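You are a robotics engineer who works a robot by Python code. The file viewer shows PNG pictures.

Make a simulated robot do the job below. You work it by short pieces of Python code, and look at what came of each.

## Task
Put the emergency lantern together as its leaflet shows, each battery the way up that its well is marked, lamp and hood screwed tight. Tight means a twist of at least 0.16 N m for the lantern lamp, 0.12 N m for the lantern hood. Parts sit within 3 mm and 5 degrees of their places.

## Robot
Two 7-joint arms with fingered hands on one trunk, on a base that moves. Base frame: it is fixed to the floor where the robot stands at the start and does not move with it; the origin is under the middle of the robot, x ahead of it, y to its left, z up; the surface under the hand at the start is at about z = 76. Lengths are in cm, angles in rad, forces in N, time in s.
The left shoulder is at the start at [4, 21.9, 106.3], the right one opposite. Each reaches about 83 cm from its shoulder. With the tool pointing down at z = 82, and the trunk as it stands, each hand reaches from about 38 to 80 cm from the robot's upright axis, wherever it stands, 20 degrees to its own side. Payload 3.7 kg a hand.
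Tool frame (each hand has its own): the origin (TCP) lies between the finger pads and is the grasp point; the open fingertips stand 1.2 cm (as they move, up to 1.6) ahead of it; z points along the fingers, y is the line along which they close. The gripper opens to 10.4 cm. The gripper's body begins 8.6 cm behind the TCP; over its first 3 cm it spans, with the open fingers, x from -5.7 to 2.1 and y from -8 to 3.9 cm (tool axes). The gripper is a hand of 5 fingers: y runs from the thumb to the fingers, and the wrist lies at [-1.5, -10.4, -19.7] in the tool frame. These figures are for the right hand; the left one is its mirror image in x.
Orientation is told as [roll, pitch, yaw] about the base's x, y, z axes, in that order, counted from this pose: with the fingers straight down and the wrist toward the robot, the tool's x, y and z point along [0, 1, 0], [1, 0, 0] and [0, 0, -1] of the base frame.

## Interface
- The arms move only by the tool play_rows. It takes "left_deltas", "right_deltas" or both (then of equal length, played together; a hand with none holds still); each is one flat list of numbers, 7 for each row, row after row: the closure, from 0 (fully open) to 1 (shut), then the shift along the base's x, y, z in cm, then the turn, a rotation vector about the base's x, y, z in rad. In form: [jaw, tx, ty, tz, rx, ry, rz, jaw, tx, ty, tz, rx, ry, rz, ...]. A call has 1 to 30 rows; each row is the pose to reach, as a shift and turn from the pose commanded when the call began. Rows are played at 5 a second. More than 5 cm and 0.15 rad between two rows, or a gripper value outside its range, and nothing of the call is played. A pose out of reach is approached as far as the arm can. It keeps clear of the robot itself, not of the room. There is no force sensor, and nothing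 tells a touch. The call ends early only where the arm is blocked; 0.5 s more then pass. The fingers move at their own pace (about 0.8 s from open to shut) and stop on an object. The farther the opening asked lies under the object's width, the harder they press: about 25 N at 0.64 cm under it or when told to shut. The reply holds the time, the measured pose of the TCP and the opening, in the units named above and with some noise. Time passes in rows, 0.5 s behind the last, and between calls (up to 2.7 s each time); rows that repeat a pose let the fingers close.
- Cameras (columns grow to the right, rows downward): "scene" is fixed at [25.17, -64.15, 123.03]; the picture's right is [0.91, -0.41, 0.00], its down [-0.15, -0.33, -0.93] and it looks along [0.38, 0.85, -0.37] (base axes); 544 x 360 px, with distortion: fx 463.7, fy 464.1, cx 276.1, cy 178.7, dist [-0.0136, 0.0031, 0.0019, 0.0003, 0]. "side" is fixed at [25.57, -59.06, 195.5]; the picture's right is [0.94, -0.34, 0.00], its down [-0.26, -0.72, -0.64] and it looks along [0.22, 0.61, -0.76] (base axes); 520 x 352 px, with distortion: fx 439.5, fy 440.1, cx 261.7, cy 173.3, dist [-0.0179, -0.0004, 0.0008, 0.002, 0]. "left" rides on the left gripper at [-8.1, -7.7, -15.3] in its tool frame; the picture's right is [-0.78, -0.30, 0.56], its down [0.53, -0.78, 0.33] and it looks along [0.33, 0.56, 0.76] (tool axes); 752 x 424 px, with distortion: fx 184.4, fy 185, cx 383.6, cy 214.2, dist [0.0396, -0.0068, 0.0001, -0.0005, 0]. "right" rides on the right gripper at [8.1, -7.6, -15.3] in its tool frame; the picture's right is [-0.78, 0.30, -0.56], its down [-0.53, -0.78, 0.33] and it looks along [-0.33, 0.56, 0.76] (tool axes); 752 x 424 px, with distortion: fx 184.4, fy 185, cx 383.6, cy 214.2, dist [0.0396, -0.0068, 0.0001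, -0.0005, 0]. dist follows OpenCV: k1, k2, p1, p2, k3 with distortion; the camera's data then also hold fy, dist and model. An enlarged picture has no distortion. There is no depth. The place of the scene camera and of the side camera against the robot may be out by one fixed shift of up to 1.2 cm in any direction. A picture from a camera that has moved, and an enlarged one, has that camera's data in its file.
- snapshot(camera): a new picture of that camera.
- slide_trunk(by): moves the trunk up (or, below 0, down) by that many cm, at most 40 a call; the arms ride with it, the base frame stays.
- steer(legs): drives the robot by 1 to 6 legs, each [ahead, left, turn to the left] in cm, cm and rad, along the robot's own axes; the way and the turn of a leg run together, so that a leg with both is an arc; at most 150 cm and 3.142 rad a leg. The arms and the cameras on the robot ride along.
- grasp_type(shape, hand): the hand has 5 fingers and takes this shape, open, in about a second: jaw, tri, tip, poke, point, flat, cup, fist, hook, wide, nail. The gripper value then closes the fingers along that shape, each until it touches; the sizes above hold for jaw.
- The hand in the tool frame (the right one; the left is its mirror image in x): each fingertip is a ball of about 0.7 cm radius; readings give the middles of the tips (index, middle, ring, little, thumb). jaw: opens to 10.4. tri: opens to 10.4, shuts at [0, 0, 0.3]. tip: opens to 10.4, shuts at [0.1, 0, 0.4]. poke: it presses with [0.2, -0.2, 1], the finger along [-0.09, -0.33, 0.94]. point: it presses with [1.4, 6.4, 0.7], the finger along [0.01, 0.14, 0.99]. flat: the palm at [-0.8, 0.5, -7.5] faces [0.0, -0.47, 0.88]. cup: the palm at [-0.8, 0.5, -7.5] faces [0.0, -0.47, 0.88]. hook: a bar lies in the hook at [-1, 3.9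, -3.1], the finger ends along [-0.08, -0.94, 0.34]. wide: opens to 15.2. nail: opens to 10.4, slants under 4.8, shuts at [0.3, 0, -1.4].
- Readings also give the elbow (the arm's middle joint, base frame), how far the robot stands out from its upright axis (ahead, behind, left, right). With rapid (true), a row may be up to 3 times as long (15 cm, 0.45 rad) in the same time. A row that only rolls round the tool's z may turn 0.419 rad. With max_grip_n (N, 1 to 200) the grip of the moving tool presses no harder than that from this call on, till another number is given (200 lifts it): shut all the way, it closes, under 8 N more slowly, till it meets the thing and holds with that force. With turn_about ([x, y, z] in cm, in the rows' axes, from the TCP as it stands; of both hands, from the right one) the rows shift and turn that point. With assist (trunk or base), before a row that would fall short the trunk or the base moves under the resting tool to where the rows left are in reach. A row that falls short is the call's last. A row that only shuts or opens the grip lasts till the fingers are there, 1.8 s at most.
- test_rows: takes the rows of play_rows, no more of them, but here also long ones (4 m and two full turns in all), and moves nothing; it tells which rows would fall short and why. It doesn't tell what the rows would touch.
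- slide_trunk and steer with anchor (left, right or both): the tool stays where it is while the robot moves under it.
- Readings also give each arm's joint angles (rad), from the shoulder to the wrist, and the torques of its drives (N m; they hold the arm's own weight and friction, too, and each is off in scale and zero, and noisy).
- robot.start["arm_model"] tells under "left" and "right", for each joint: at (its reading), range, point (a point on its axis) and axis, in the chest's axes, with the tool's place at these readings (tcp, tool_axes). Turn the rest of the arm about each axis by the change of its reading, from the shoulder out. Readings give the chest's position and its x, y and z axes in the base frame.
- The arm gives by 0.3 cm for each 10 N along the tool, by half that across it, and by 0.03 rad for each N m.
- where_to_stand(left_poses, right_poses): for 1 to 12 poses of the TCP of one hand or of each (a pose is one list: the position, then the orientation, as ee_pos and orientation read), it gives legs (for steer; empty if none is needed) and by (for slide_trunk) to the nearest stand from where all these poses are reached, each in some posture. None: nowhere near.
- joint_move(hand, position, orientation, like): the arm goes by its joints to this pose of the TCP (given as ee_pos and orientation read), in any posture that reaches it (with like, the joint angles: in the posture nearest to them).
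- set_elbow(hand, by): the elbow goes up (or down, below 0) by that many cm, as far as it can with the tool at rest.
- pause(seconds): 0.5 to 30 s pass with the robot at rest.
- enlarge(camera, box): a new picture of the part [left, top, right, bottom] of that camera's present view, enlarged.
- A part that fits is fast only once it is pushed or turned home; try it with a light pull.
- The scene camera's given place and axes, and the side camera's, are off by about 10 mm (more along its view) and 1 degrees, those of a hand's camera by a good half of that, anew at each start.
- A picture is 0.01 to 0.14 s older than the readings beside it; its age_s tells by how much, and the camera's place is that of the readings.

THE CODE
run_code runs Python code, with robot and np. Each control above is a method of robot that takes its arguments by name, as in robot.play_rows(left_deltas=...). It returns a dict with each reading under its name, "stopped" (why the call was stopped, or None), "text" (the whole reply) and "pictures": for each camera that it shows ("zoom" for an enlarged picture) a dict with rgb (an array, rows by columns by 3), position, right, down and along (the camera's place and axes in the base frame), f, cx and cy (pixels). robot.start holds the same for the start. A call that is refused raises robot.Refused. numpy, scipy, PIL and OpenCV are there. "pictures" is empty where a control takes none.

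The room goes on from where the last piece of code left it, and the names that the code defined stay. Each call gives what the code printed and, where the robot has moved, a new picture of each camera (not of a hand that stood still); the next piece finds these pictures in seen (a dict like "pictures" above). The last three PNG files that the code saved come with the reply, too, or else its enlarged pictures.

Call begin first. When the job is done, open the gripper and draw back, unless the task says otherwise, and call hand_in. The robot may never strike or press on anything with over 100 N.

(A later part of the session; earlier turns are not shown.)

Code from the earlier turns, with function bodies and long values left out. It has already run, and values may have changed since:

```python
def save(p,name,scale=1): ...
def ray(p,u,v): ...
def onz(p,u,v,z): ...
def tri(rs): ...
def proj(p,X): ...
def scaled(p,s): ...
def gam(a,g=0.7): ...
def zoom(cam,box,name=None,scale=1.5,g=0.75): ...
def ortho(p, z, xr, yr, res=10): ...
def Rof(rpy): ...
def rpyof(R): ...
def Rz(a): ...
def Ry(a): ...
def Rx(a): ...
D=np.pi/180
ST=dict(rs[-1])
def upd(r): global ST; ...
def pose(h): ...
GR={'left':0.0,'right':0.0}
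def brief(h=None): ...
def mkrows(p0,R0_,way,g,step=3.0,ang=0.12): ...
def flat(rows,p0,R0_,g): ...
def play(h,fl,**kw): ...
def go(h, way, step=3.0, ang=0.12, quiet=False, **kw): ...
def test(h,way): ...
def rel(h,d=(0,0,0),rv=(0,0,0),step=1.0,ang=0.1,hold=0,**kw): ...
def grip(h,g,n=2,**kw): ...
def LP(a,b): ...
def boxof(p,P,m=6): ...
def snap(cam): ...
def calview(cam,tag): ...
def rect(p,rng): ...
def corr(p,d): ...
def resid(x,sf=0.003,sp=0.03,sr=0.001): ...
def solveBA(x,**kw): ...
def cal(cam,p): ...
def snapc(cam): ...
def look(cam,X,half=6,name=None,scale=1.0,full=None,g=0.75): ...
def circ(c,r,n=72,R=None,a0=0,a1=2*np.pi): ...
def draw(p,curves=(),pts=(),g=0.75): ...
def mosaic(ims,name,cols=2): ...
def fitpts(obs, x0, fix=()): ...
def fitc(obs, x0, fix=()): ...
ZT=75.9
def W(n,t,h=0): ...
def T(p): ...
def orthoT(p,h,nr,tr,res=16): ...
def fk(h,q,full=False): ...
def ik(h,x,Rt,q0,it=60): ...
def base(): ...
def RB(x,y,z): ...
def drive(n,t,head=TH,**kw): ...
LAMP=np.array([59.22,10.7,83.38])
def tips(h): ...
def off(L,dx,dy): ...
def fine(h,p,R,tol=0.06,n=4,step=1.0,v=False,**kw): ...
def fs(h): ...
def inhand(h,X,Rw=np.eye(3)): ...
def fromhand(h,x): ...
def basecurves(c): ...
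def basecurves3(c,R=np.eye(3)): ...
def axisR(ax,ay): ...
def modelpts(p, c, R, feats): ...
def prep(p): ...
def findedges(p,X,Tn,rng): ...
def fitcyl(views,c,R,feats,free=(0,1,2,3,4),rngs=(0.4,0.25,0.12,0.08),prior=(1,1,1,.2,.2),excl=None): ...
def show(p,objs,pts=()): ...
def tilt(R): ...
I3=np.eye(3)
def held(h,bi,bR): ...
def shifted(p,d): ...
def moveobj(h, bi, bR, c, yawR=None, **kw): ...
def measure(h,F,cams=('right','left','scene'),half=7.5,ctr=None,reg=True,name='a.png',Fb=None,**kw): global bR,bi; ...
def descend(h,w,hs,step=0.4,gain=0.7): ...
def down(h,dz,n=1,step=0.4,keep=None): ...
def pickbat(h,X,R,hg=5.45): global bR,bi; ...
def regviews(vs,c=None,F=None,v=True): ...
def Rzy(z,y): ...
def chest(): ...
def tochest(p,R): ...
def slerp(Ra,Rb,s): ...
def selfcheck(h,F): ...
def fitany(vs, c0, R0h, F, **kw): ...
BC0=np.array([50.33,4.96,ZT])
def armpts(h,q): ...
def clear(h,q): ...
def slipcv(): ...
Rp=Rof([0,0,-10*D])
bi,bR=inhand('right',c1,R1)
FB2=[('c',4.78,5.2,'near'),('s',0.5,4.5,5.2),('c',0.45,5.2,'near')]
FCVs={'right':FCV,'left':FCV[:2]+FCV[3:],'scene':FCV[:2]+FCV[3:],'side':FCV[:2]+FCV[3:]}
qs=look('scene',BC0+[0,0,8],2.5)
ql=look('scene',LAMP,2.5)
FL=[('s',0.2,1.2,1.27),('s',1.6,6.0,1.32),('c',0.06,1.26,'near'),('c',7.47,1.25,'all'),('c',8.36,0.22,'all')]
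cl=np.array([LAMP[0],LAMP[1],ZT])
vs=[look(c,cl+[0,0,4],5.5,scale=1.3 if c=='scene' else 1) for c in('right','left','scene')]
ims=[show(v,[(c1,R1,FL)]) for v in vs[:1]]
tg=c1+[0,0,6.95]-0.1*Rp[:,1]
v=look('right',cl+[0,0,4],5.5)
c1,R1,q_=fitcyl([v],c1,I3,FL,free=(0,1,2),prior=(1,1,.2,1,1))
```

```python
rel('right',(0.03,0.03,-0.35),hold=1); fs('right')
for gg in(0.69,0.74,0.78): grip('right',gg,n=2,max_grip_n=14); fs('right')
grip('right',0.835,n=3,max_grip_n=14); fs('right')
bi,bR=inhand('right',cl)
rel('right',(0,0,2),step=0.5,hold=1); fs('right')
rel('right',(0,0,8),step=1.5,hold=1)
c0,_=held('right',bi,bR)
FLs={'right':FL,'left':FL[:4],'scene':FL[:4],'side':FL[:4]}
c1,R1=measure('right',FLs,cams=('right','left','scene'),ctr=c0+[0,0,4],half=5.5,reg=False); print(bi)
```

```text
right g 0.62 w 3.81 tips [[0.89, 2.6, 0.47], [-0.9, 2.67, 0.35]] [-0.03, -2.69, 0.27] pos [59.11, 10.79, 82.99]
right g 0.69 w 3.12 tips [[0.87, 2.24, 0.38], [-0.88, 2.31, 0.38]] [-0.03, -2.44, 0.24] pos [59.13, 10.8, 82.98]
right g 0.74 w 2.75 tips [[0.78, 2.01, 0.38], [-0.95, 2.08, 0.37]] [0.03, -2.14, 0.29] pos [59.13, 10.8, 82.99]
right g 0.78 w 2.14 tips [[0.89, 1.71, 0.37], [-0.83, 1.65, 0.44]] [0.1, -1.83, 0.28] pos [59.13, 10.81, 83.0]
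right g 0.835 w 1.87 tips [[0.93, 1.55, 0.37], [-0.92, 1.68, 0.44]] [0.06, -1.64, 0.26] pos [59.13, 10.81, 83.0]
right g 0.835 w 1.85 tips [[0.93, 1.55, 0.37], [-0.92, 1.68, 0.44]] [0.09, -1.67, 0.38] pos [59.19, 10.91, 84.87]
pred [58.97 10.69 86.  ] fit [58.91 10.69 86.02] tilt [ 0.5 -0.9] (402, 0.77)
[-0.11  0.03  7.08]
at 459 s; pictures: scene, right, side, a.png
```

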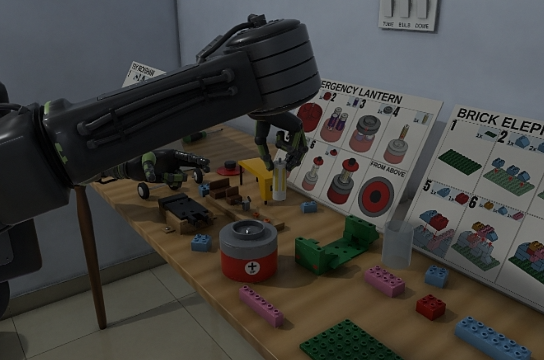

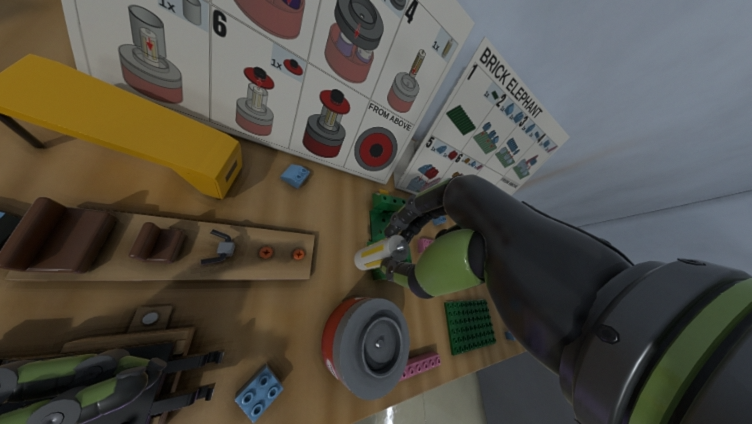

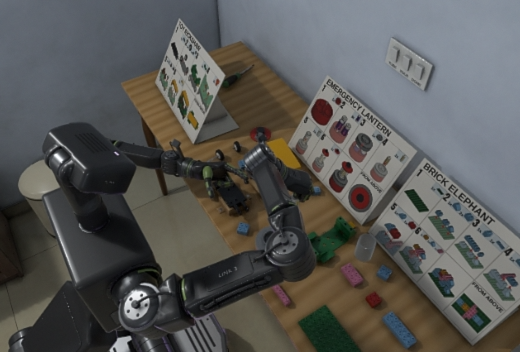

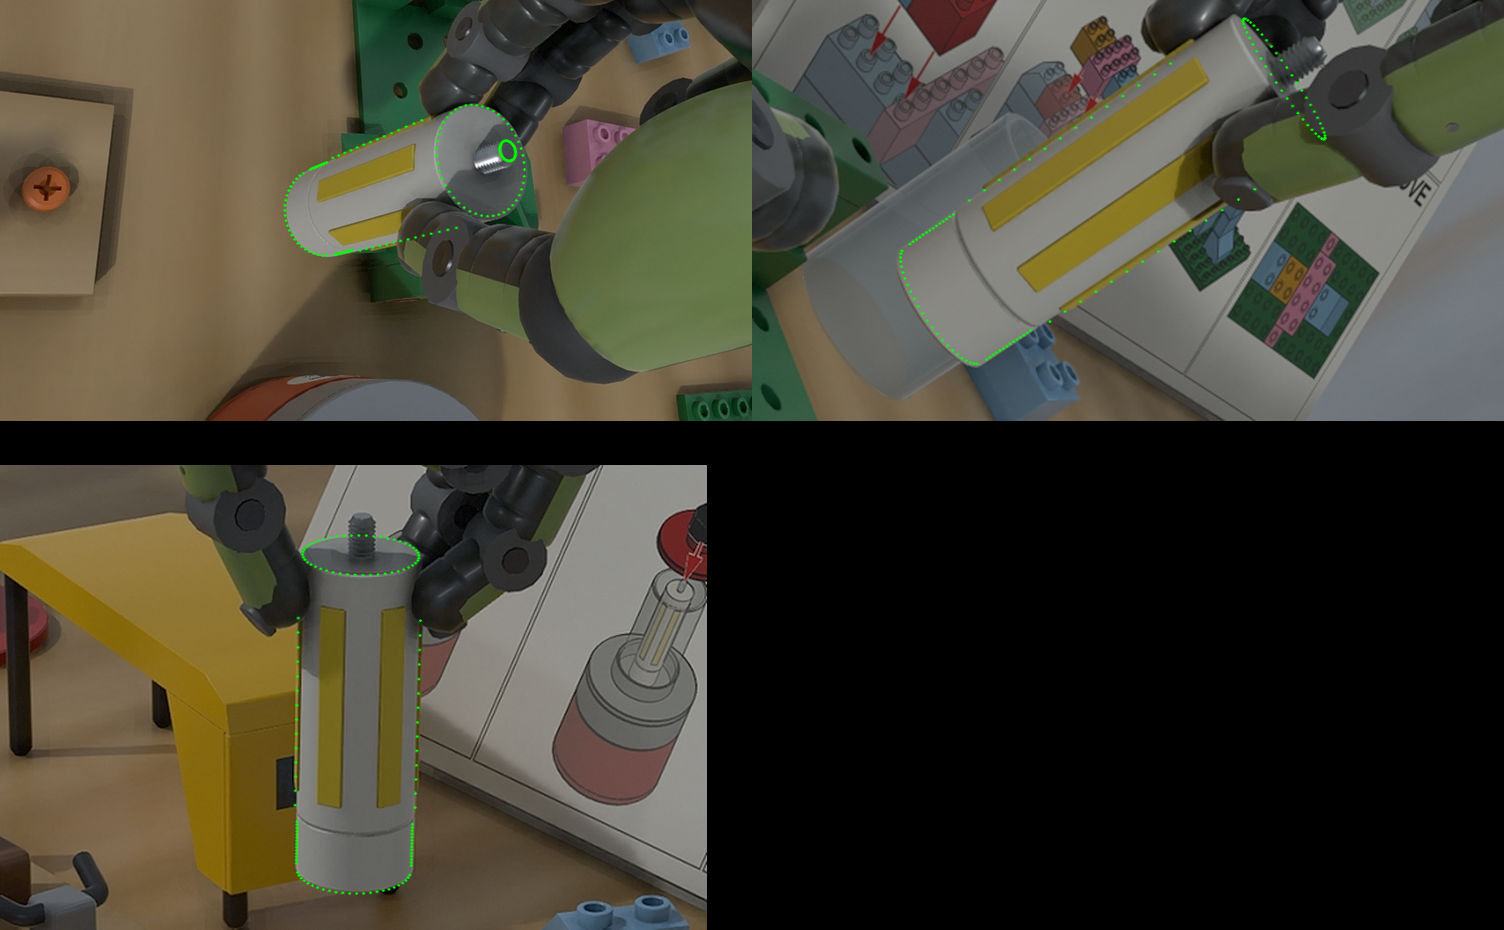

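```python
FL=[('s',0.2,1.2,1.25),('s',1.6,6.0,1.28),('c',0.05,1.24,'near'),('c',7.47,1.25,'all'),('c',8.36,0.22,'all')]
FLs={'right':FL,'left':FL[:4],'scene':FL[:4],'side':FL[:4]}
def Ry_(a): return Rof([0,0,a*D])
go('right',[moveobj('right',bi,bR,BC0+[0,0,10.2],Rp)],step=1.5)
p_,R_=pose('right')
for a in(45,55,65): print(a,test('right',[(p_,Ry_(a))]).split('\n')[0])
for a in(-90,-110,-130,-150): print(a,test('right',[(p_,Ry_(a/2)),(p_,Ry_(a))]).split('\n')[0])
```

```text
right pos [50.39, 5.43, 92.96] rpy [-0.6 -0.7 -9.9] w 1.83 q [ 1.93  0.48 -1.74  2.09 -1.9   1.69 -1.18] elb [43.76, -22.87, 116.27]
45 every row is in reach
55 every row is in reach
65 every row is in reach
-90 every row is in reach
-110 every row is in reach
-130 every row is in reach
-150 every row is in reach
at 464 s; pictures: scene, right, side
```

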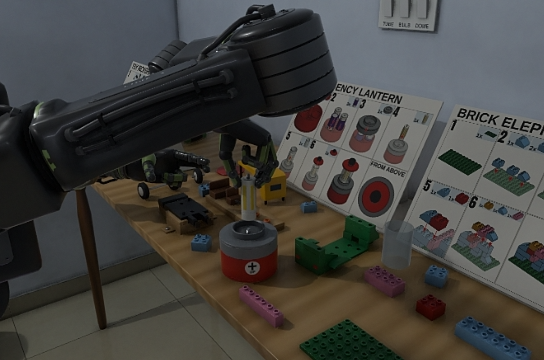

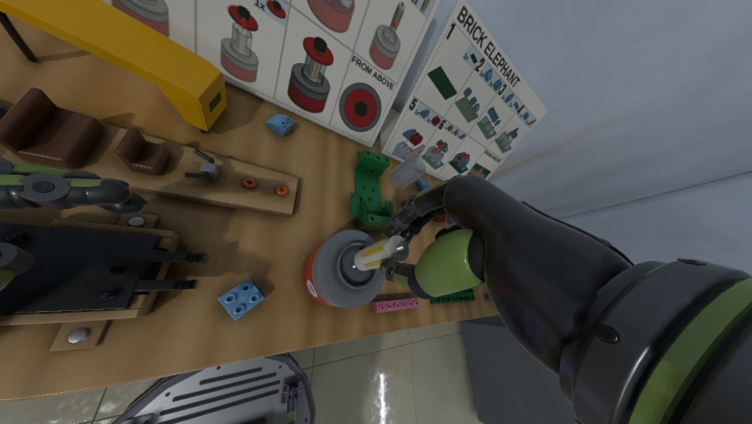

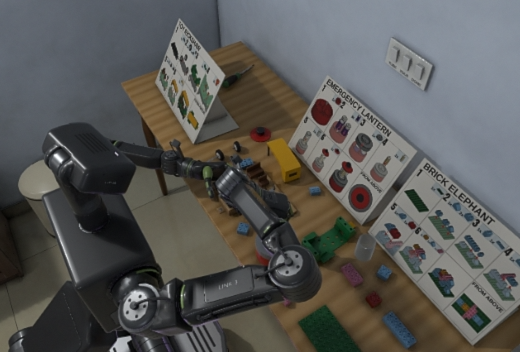

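```python
def yawof(h): return rpyof(pose(h)[1])[2]/D
def spin(h,c,da,dz=0,ang=0.14,dxy=(0,0),hold=1,**kw):
    p,R=pose(h); v=p-np.array(c); v[2]=0
    n=int(np.ceil(abs(da*D)/ang)); assert n+hold<=30 and abs(da)<179
    fl=[]
    for i in list(range(1,n+1))+[n]*hold:
        a=da*D*i/n; d=Rz(a)@v-v+np.array([dxy[0],dxy[1],dz])*i/n
        fl+=[GR[h],*d,0,0,a]
    return play(h,[float(x) for x in fl],**kw)
FST=[('c',8.43,3.0,'all'),('c',7.26,5.2,'all'),('s',5.0,7.1,5.2)]
def lampmeas(cams=('right','left','scene'),name=None,upd_=False,F=None,half=7.5,ch=10):
    global bi,bR
    c0,R0h=held('right',bi,bR)
    vs=[look(c,BC0+[0,0,ch],half,scale=1.3 if c in('scene','side') else 1) for c in cams]
    vs=regviews(vs,F=FST,v=False); F=F or FLs
    c1,R1,q_=fitcyl(vs,c0,R0h,F)
    print('yaw %.0f'%yawof('right'),'pred',c0-BC0,'fit',c1-BC0,'tilt',tilt(R0h),tilt(R1),q_)
    ims=[show(v,[(c1,R1,F),(BC0,I3,FST)]) for v in vs]
    if name: mosaic(ims,name)
    if upd_: bi,bR=inhand('right',c1,R1)
    return c1,R1,ims
fine('right',*moveobj('right',bi,bR,BC0+[0,0,9.2],Ry_(-10)),n=2)
spin('right',held('right',bi,bR)[0],60)
allim=[]
for k in range(5):
    c1,R1,ims=lampmeas(); print('   tq',ST['right_joint torques'],ST['right_elbow']); 
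    if k in(0,4): allim+=ims
    if k<4: spin('right',BC0,-40)
mosaic(allim,'a.png')
```

```text
yaw 50 pred [-0.03 -0.23  9.17] fit [-0.02 -0.18  9.21] tilt [-0.  -0.3] [-0.6  0.9] (362, 0.76)
   tq [15.08, -1.98, 9.14, -2.73, -0.67, -0.17, -0.07] [40.36, -33.16, 113.07]
yaw 10 pred [-0.22 -0.15  9.27] fit [-0.28 -0.14  9.27] tilt [0. 0.] [1.2 1.5] (400, 0.71)
   tq [16.25, -1.82, 8.02, -3.34, -0.92, 0.17, -0.16] [43.11, -26.87, 115.54]
yaw -30 pred [-0.5   0.12  9.14] fit [-0.38  0.27  9.24] tilt [ 0.  -0.1] [0.3 0. ] (381, 0.66)
   tq [16.68, -0.88, 7.9, -3.65, -0.74, 0.63, -0.2] [43.88, -18.64, 118.66]
yaw -70 pred [-0.05  0.45  9.24] fit [-0.03  0.67  9.21] tilt [0.2 0. ] [ 1.2 -0.8] (377, 0.73)
   tq [17.07, 1.28, 6.65, -3.74, -0.45, 0.7, -0.17] [42.74, -12.65, 120.61]
yaw -110 pred [0.13 0.15 9.13] fit [0.48 0.46 9.22] tilt [0.2 0.4] [-3.1 -1.9] (328, 0.68)
   tq [18.8, 0.19, 6.17, -3.78, 0.1, 0.74, -0.12] [43.42, -11.23, 118.61]
at 480 s; pictures: scene, right, side, a.png
```

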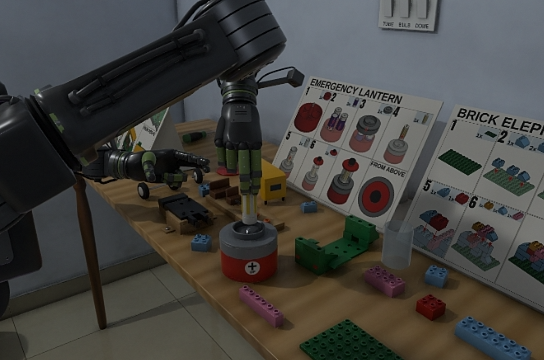

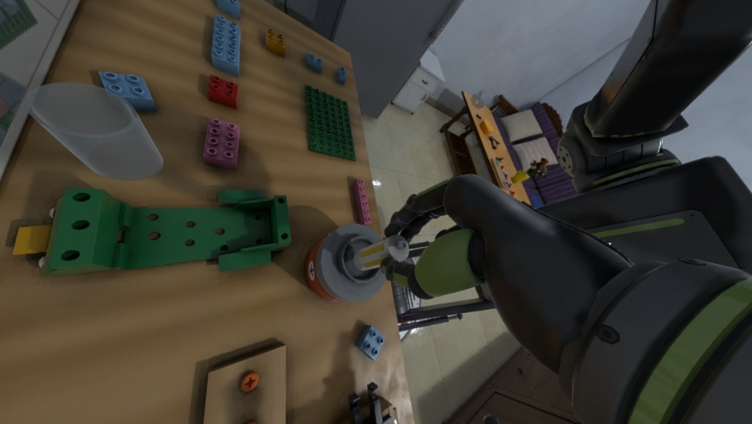

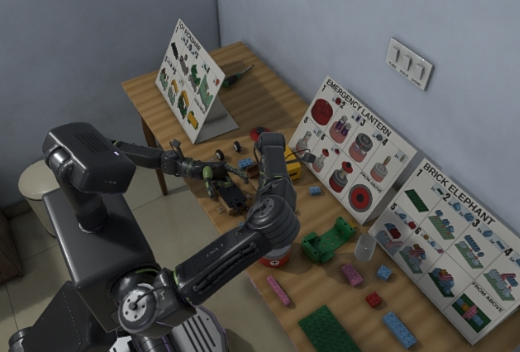

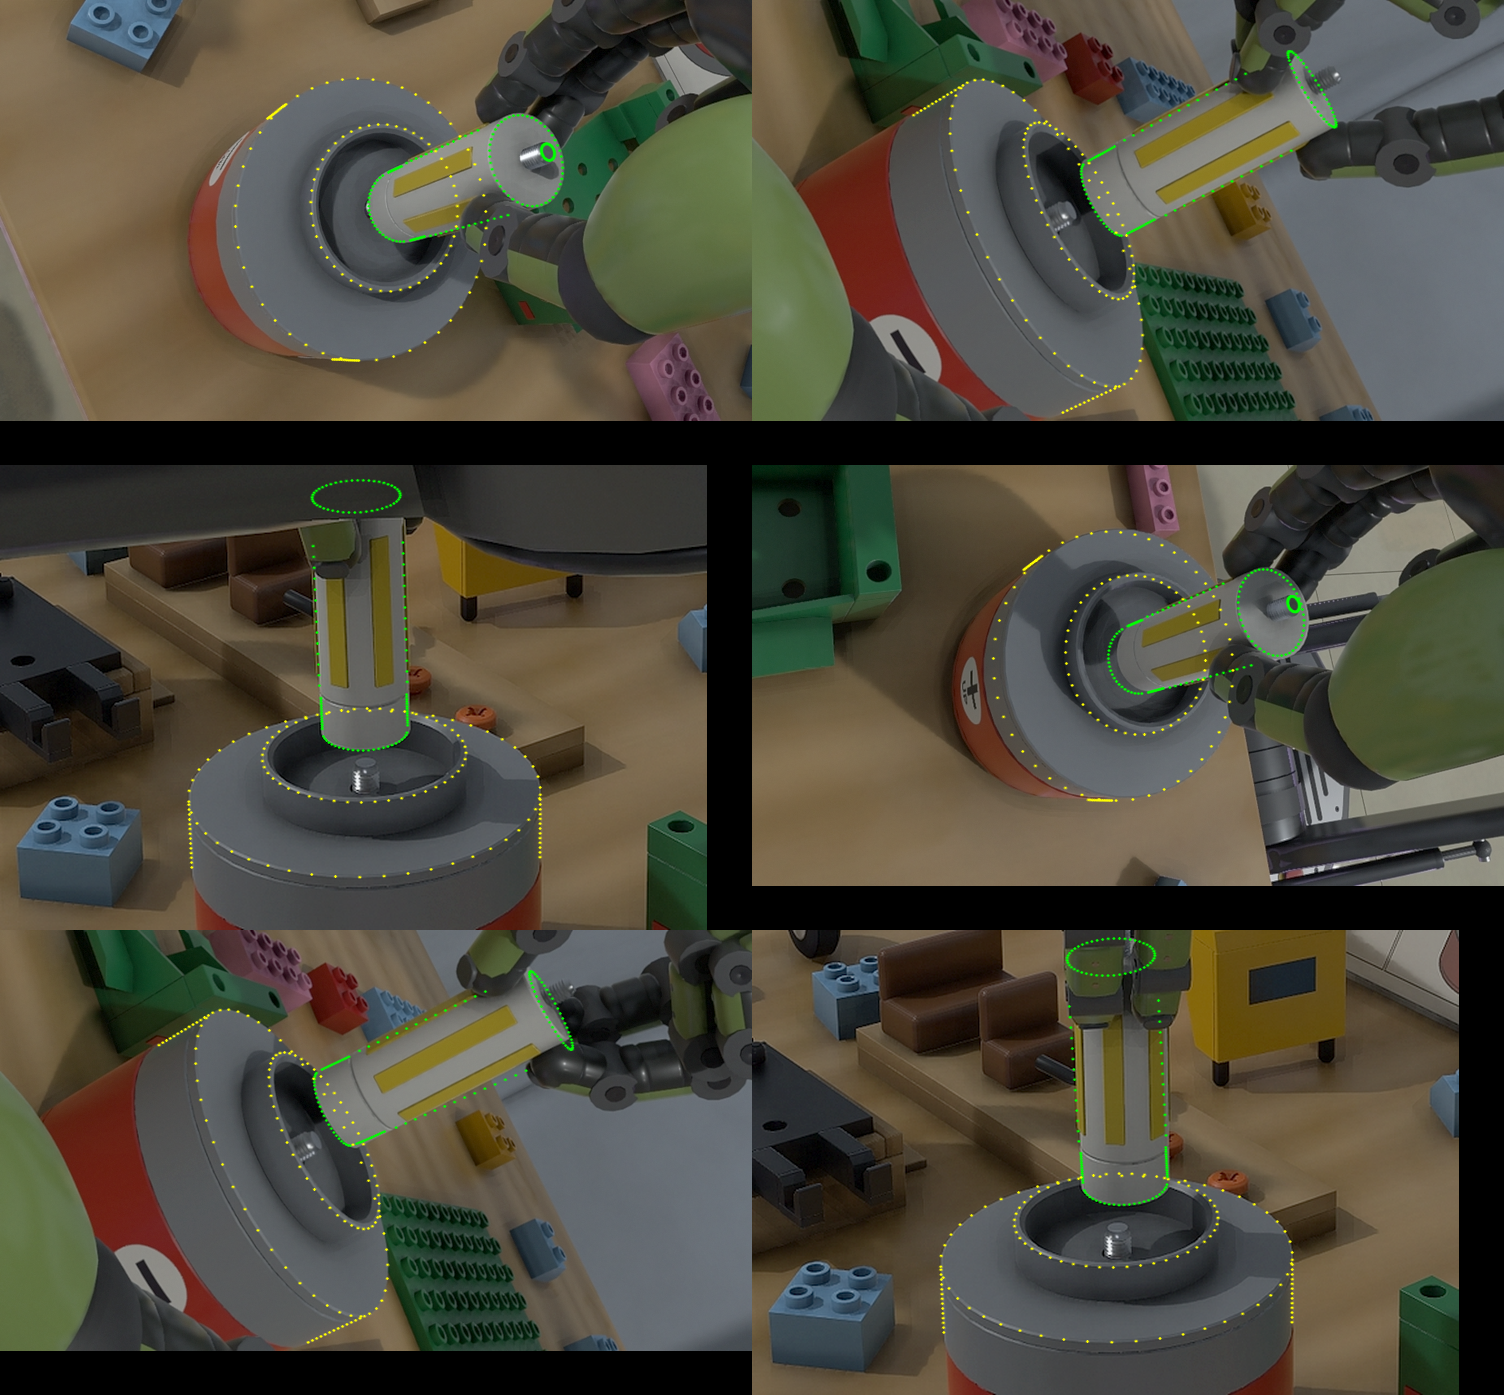

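```python
spin('right',held('right',bi,bR)[0],160)
FSTUD=[('c',8.1,0.28,'all'),('s',7.4,7.9,0.39)]
vs=[look(c,BC0+[0,0,8.5],3.5,scale=1.3 if c=='scene' else 1) for c in('left','scene')]
vs=regviews(vs,F=FST[:1]); cs,_,q_=fitcyl(vs,BC0+[0.05,0.05,0],I3,FSTUD,free=(0,1,2),rngs=(0.15,0.1,0.06),prior=(.3,.3,.1,1,1)); print('stud',cs-BC0,q_)
ims=[show(v,[(cs,I3,FSTUD),(BC0,I3,FST[:1])]) for v in vs]
c1,R1,im2=lampmeas(upd_=True); mosaic(ims+im2[:2],'a.png'); print(bi)
```

```text
reg left [ 0.03 -0.38  0.  ] (34, 0.82)
  reg scene [0.17 0.19 0.  ] (31, 0.74)
stud [-0.07  0.02 -0.08] (148, 0.97)
yaw 50 pred [0.19 0.22 9.23] fit [0.07 0.26 9.2 ] tilt [-0.   0.2] [0.7 0.7] (394, 0.69)
[ 0.01 -0.02  7.11]
at 488 s; pictures: scene, right, side, a.png
```

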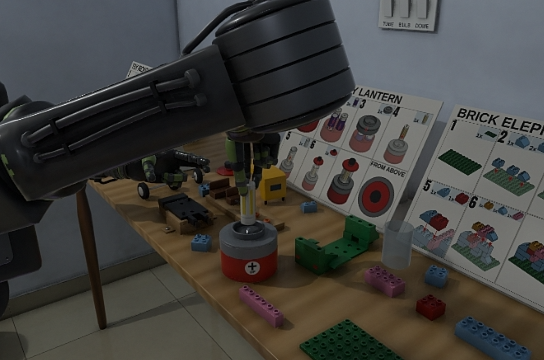

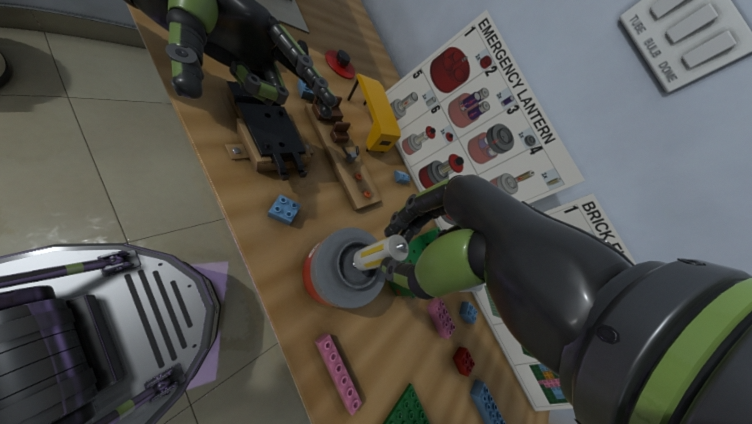

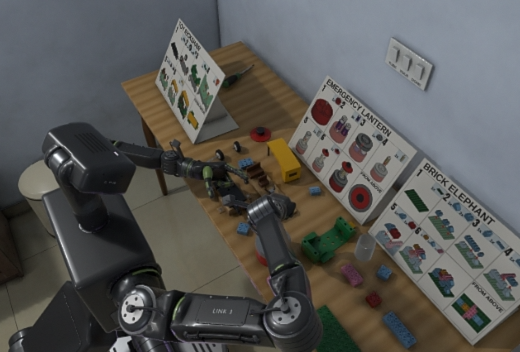

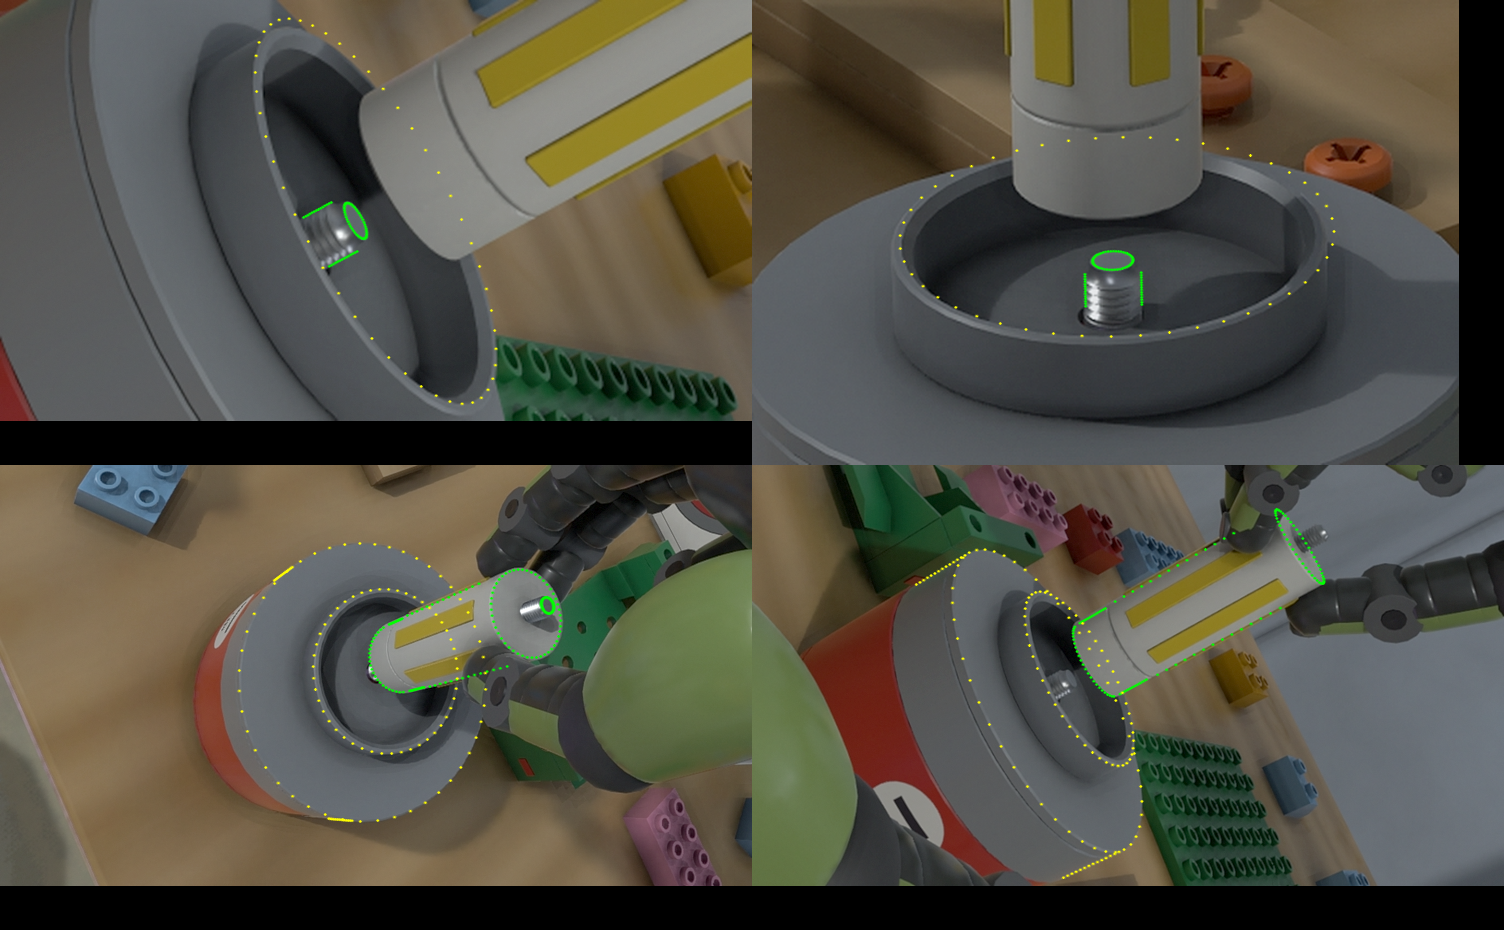

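```python
def rawviews(X,half,cams=('left','scene')): return [look(c,X,half,scale=1.3 if c in('scene','side') else 1) for c in cams]
vs=rawviews(BC0+[0,0,8.5],3.0)
cs,_,q_=fitcyl(vs,BC0+[0.0,-0.1,0],I3,FSTUD,free=(0,1,2),rngs=(0.25,0.15,0.1,0.06),prior=(.3,.3,.2,1,1)); print('stud',cs-BC0,q_)
SH={}
for v in vs:
    c2,_,q_=fitcyl([v],cs,I3,FSTUD,free=(0,1,2),rngs=(0.2,0.1,0.06),prior=(.1,.1,.1,1,1)); SH[v['cam']]=cs-c2; print(v['cam'],cs-c2,q_)
STUD=cs.copy()
ims=[show(shifted(v,SH[v['cam']]),[(cs,I3,FSTUD)]) for v in vs]
FL2=[('s',0.15,1.15,1.25),('s',1.7,5.8,1.28),('c',0.05,1.24,'near'),('c',1.3,1.25,'near')]
def lamp2(upd_=True,F=None,c0=None,half=5):
    global bi,bR
    F=F or FL2
    c0h,R0h=held('right',bi,bR); c0=c0h if c0 is None else c0
    vs=[shifted(v,SH[v['cam']]) for v in rawviews(STUD+[0,0,11],half)]
    c1,R1,q_=fitcyl(vs,c0,R0h,F,rngs=(0.35,0.2,0.1,0.06))
    print('yaw %.0f'%yawof('right'),'pred',c0h-STUD,'fit',c1-STUD,'tilt',tilt(R0h),tilt(R1),q_)
    if upd_: bi,bR=inhand('right',c1,R1)
    return c1,R1,[show(v,[(c1,R1,F),(STUD,I3,FSTUD[1:])]) for v in vs]
c1,R1,im2=lamp2(); mosaic(ims+im2,'a.png')
```

```text
stud [-0.09 -0.25  0.16] (116, 0.95)
left [-0.    0.02  0.04] (47, 0.85)
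scene [-0. -0. -0.] (72, 0.94)
yaw 50 pred [0.16 0.51 9.04] fit [0.06 0.18 9.13] tilt [0.7 0.7] [1.7 5.3] (153, 0.81)
at 490 s; pictures: a.png
```

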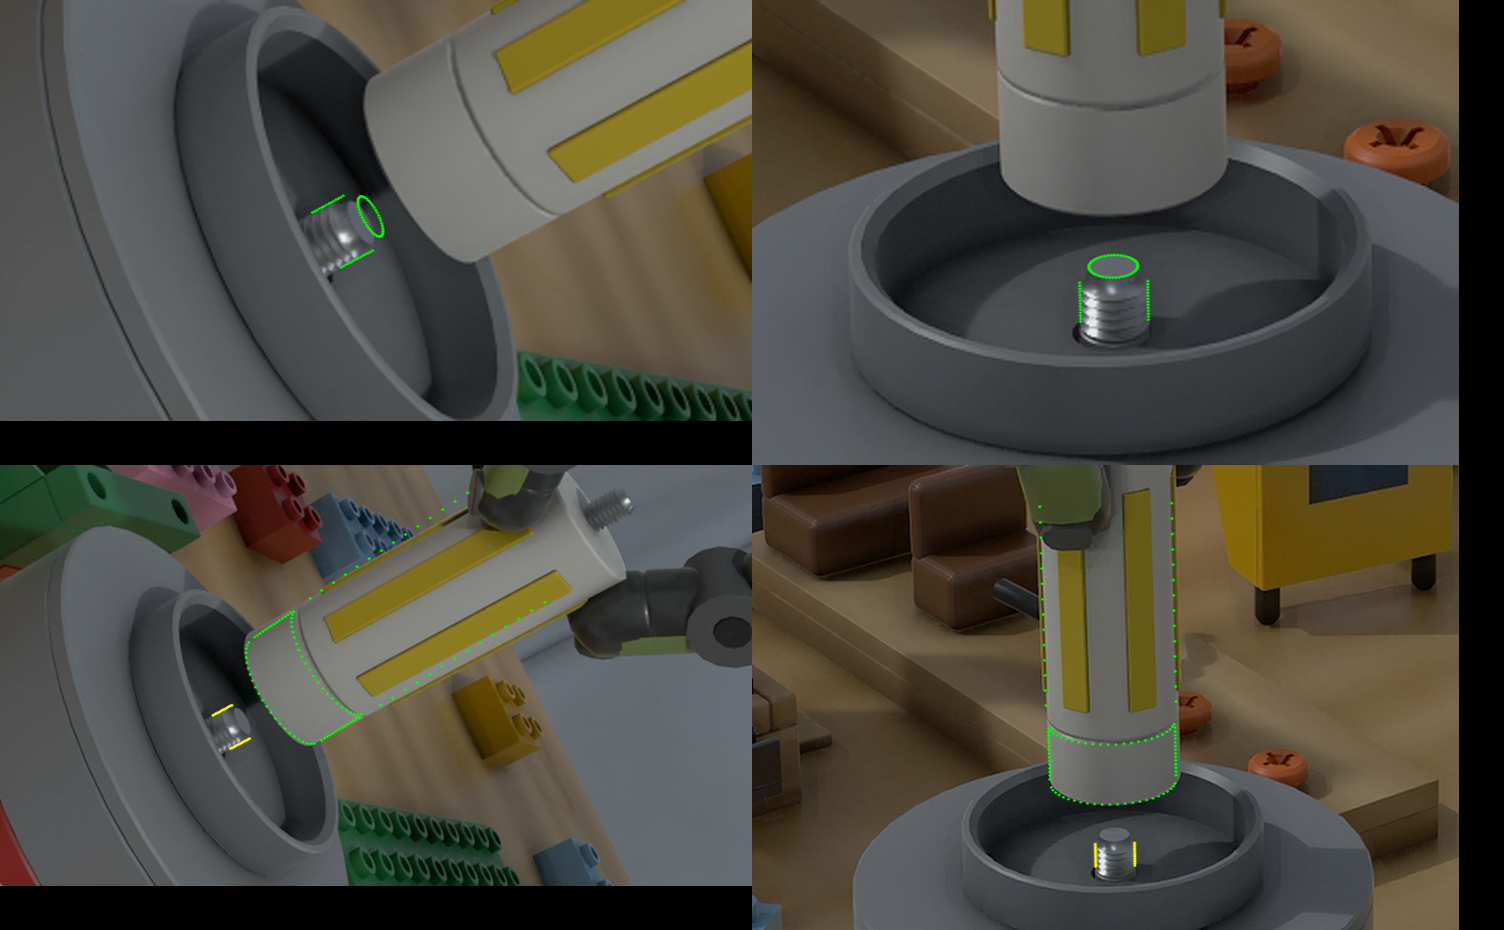

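```python
Xs=onz(vs[1],361,266,ZT+8.1); print(Xs-BC0, tri([ray(vs[0],359,220),ray(vs[1],361,266)]))
STUD=Xs-[0,0,8.1]
o,d=ray(vs[0],359,220); e=(Xs-o)-d*((Xs-o)@d); SH={'left':e,'scene':np.zeros(3)}; print(e)
FL2={'left':[('s',0.15,1.15,1.25),('c',0.05,1.24,'near'),('c',1.3,1.25,'near'),('c',7.47,1.25,'all'),('s',6.7,7.3,1.25),('s',7.6,8.2,0.29)],
     'scene':[('s',0.15,1.15,1.25),('c',0.05,1.24,'near'),('c',1.3,1.25,'near'),('c',7.47,1.25,'all'),('s',6.7,7.3,1.25),('s',7.6,8.2,0.29)]}
def lamp2(upd_=True,F=None,c0=None,R0_=None,half=6,prior=(1,1,1,.03,.03),free=(0,1,2,3,4)):
    global bi,bR
    F=F or FL2
    c0h,R0h=held('right',bi,bR); c0=c0h if c0 is None else c0; R0_=R0h if R0_ is None else R0_
    vs=[shifted(v,SH[v['cam']]) for v in rawviews(STUD+[0,0,12],half)]
    c1,R1,q_=fitcyl(vs,c0,R0_,F,rngs=(0.3,0.2,0.1,0.06),prior=prior,free=free)
    print('yaw %.0f'%yawof('right'),'pred',c0h-STUD,'fit',c1-STUD,'tilt',tilt(R0h),tilt(R1),q_)
    if upd_: bi,bR=inhand('right',c1,R1)
    return c1,R1,[show(v,[(c1,R1,F),(STUD,I3,FSTUD[1:])]) for v in vs]
c1,R1,im2=lamp2(c0=STUD+[0,0.2,9.2],R0_=I3); mosaic(im2,'a.png'); print(bi)
```

```text
[0.02 0.03 8.1 ] (array([50.24,  4.82, 84.05]), [0.06, 0.06])
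[ 0.19  0.12 -0.04]
yaw 50 pred [-0.05 -0.11  9.29] fit [0.1  0.31 9.2 ] tilt [1.7 5.3] [ 0.  -0.3] (270, 0.81)
[0.03 0.08 7.1 ]
at 493 s; pictures: a.png
```

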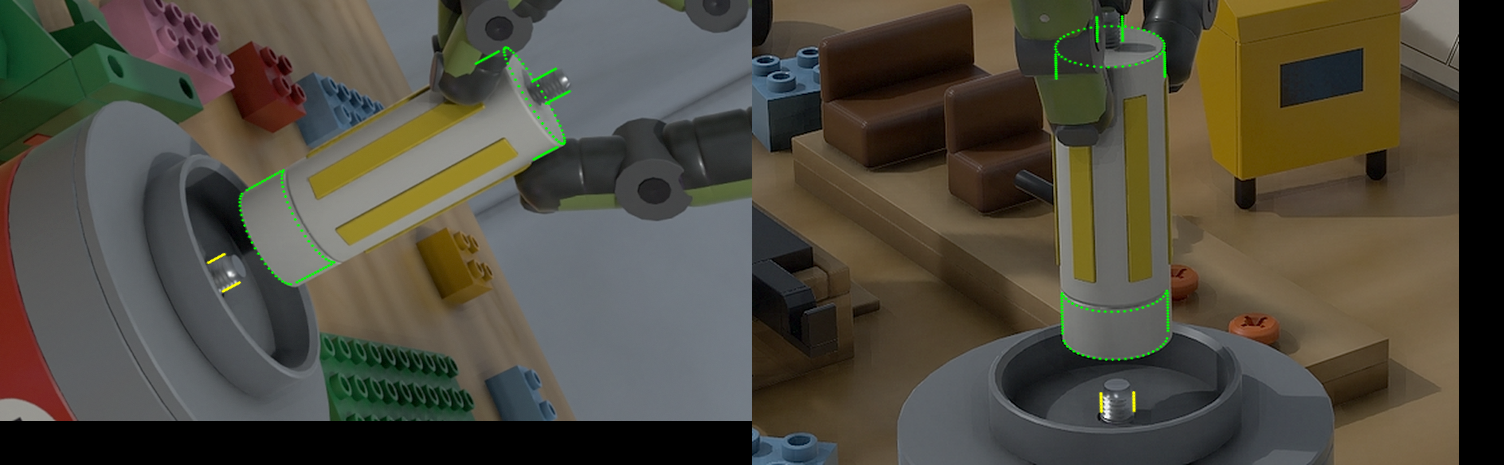

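```python
for k in FL2: FL2[k][2]=('c',1.42,1.25,'near')
rel('right',(-0.07,-0.2,-0.7),step=0.4,hold=2)
for i in range(5):
    c1,R1,im2=lamp2(); e=c1-STUD
    if np.hypot(*e[:2])<0.06: break
    rel('right',(-0.45*e[0],-0.45*e[1],0),hold=2)
mosaic(im2,'a.png')
```

```text
yaw 50 pred [-0.07  0.2   8.65] fit [0.02 0.22 8.58] tilt [ 0.2 -0.3] [ 0.1 -0.5] (277, 0.88)
yaw 50 pred [0.18 0.1  8.41] fit [0.02 0.09 8.53] tilt [ 0.  -0.4] [ 0.1 -0.3] (283, 0.84)
yaw 50 pred [0.05 0.12 8.54] fit [0.02 0.1  8.53] tilt [-0.  -0.5] [ 0.1 -0.4] (282, 0.84)
yaw 50 pred [-0.11 -0.16  8.61] fit [ 0.   -0.03  8.53] tilt [ 0.3 -0.2] [ 0.1 -0.4] (281, 0.84)
at 500 s; pictures: scene, right, side, a.png
```

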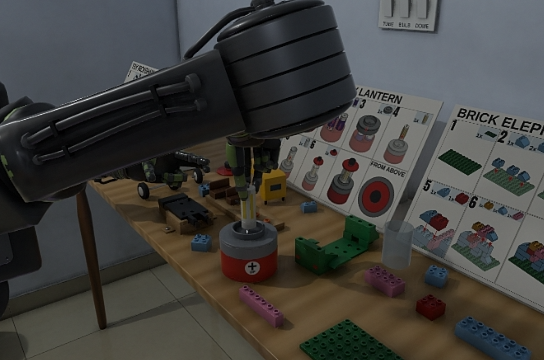

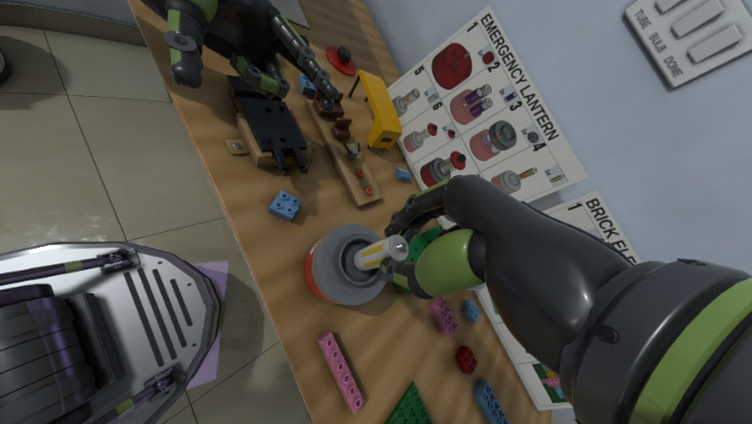

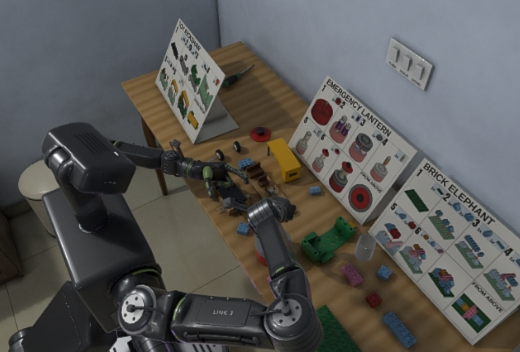

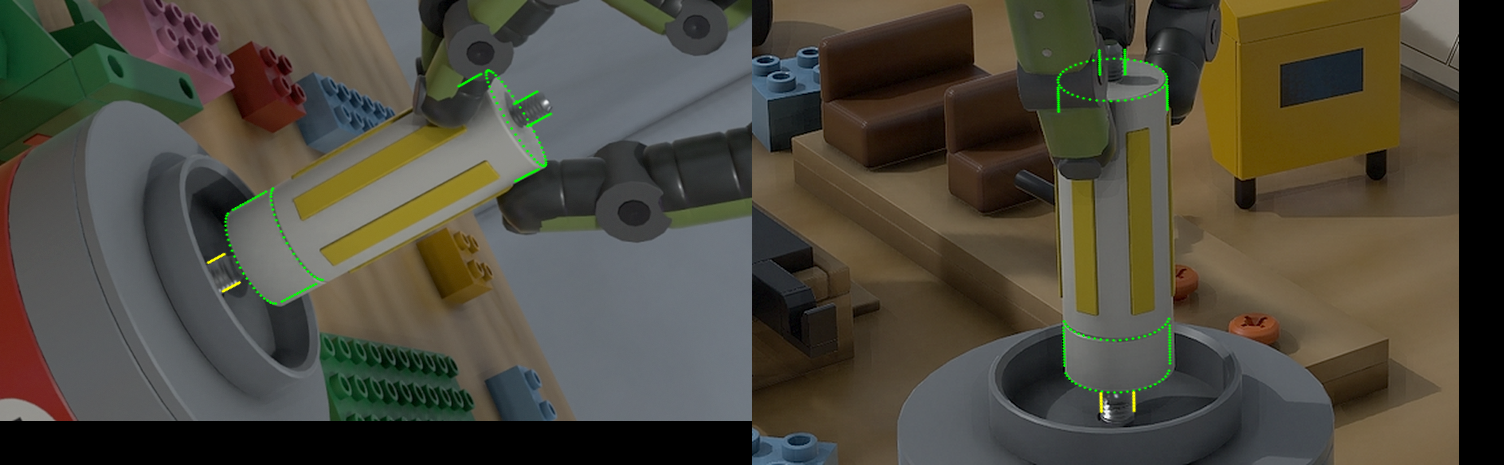

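```python
def tq(h='right',n=3):
    a=[ST[h+'_joint torques']]
    for i in range(n-1): upd(robot.pause(seconds=0.5)); a.append(ST[h+'_joint torques'])
    return np.mean(a,0)
t0_=tq(); print(t0_)
for dz in(0.4,0.25,0.2):
    rel('right',(0,0,-dz),step=0.15,hold=2); c1,R1,im2=lamp2(upd_=False); print(tq()-t0_); 
fs('right'); mosaic(im2,'a.png')
```

```text
[14.79 -2.35  8.54 -3.48 -0.52 -0.18 -0.12]
yaw 50 pred [-0.17 -0.04  8.1 ] fit [-0.   -0.09  8.16] tilt [ 0.  -0.4] [ 0.1 -0.3] (284, 0.85)
[-0.03  0.08 -0.24 -0.   -0.01 -0.04 -0.04]
yaw 50 pred [-0.19  0.09  7.71] fit [-0.06  0.05  7.77] tilt [-0.  -0.4] [-0.2 -0.5] (277, 0.86)
[-0.14 -0.   -0.04  0.09  0.01  0.02 -0.01]
yaw 50 pred [-0.04  0.07  7.64] fit [-0.08 -0.04  7.64] tilt [ 0.1 -0.5] [ 0.5 -0.3] (280, 0.82)
[ 0.78  0.2   0.83 -0.04 -0.18 -0.05 -0.03]
right g 0.835 w 1.92 tips [[0.86, 1.65, 0.4], [-0.99, 1.7, 0.36]] [0.0, -1.69, 0.31] pos [50.15, 4.86, 90.69]
at 511 s; pictures: scene, right, side, a.png
```

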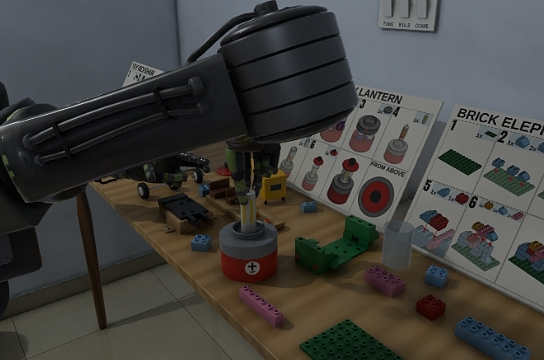

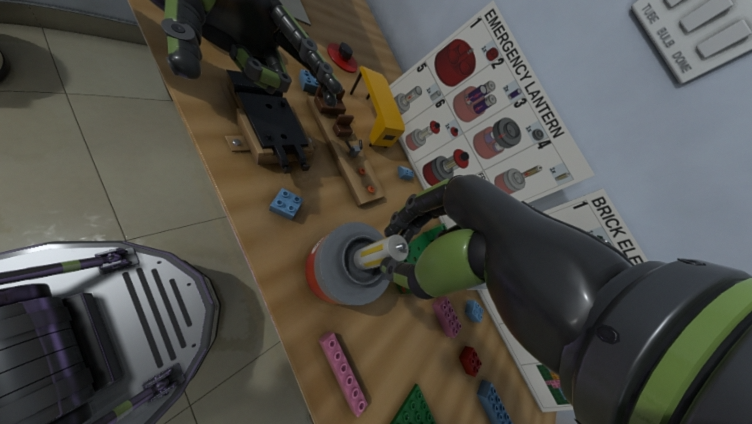

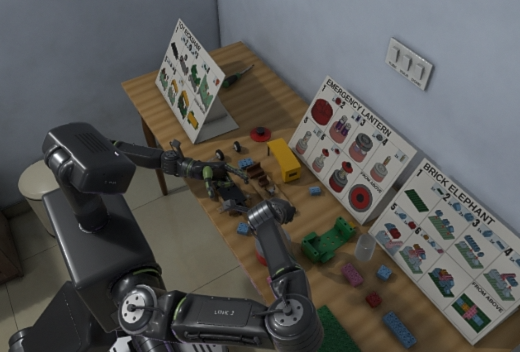

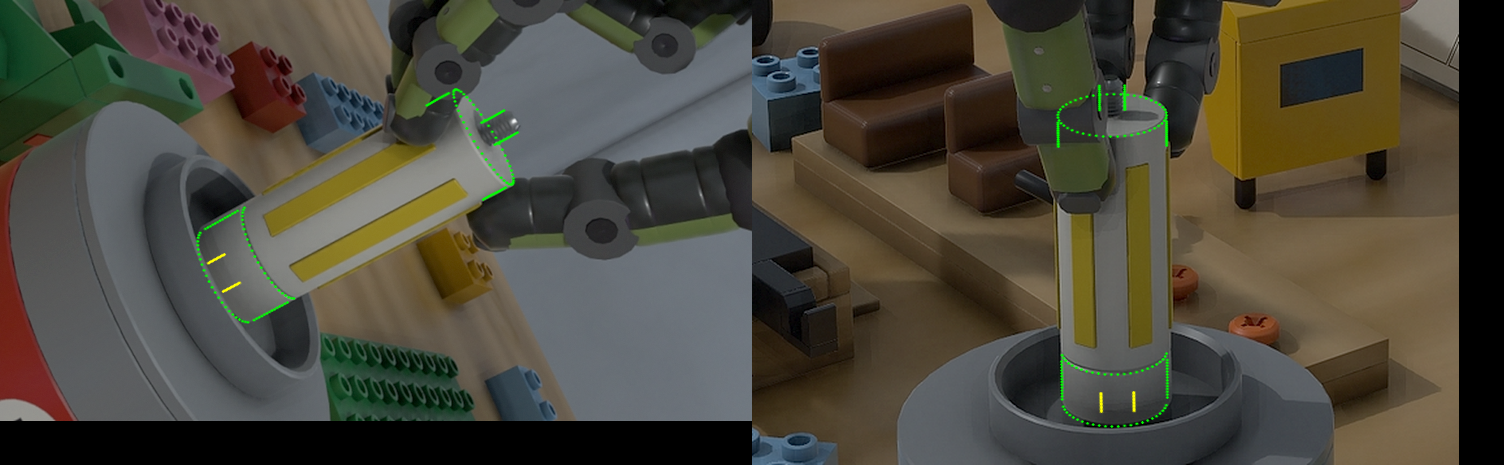

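```python
for dz in(0.12,0.12):
    rel('right',(0,0,-dz),step=0.1,hold=2); c1,R1,im2=lamp2(upd_=False); print(tq()-t0_); 
fs('right'); mosaic(im2,'a.png')
```

```text
yaw 50 pred [-0.    0.07  7.61] fit [-0.08 -0.03  7.63] tilt [-0.  -0.4] [ 0.6 -0.3] (280, 0.8)
[-1.04  0.06 -1.17  0.26  0.03  0.21 -0.06]
yaw 50 pred [0.05 0.02 7.43] fit [0.05 0.03 7.63] tilt [-0.1 -0.6] [0.1 0.4] (285, 0.85)
[-2.7  -0.27 -2.88  0.39  0.29  0.35 -0.09]
right g 0.835 w 1.95 tips [[0.86, 1.65, 0.4], [-0.99, 1.7, 0.36]] [0.0, -1.69, 0.31] pos [50.22, 4.8, 90.46]
at 518 s; pictures: scene, side, a.png
```

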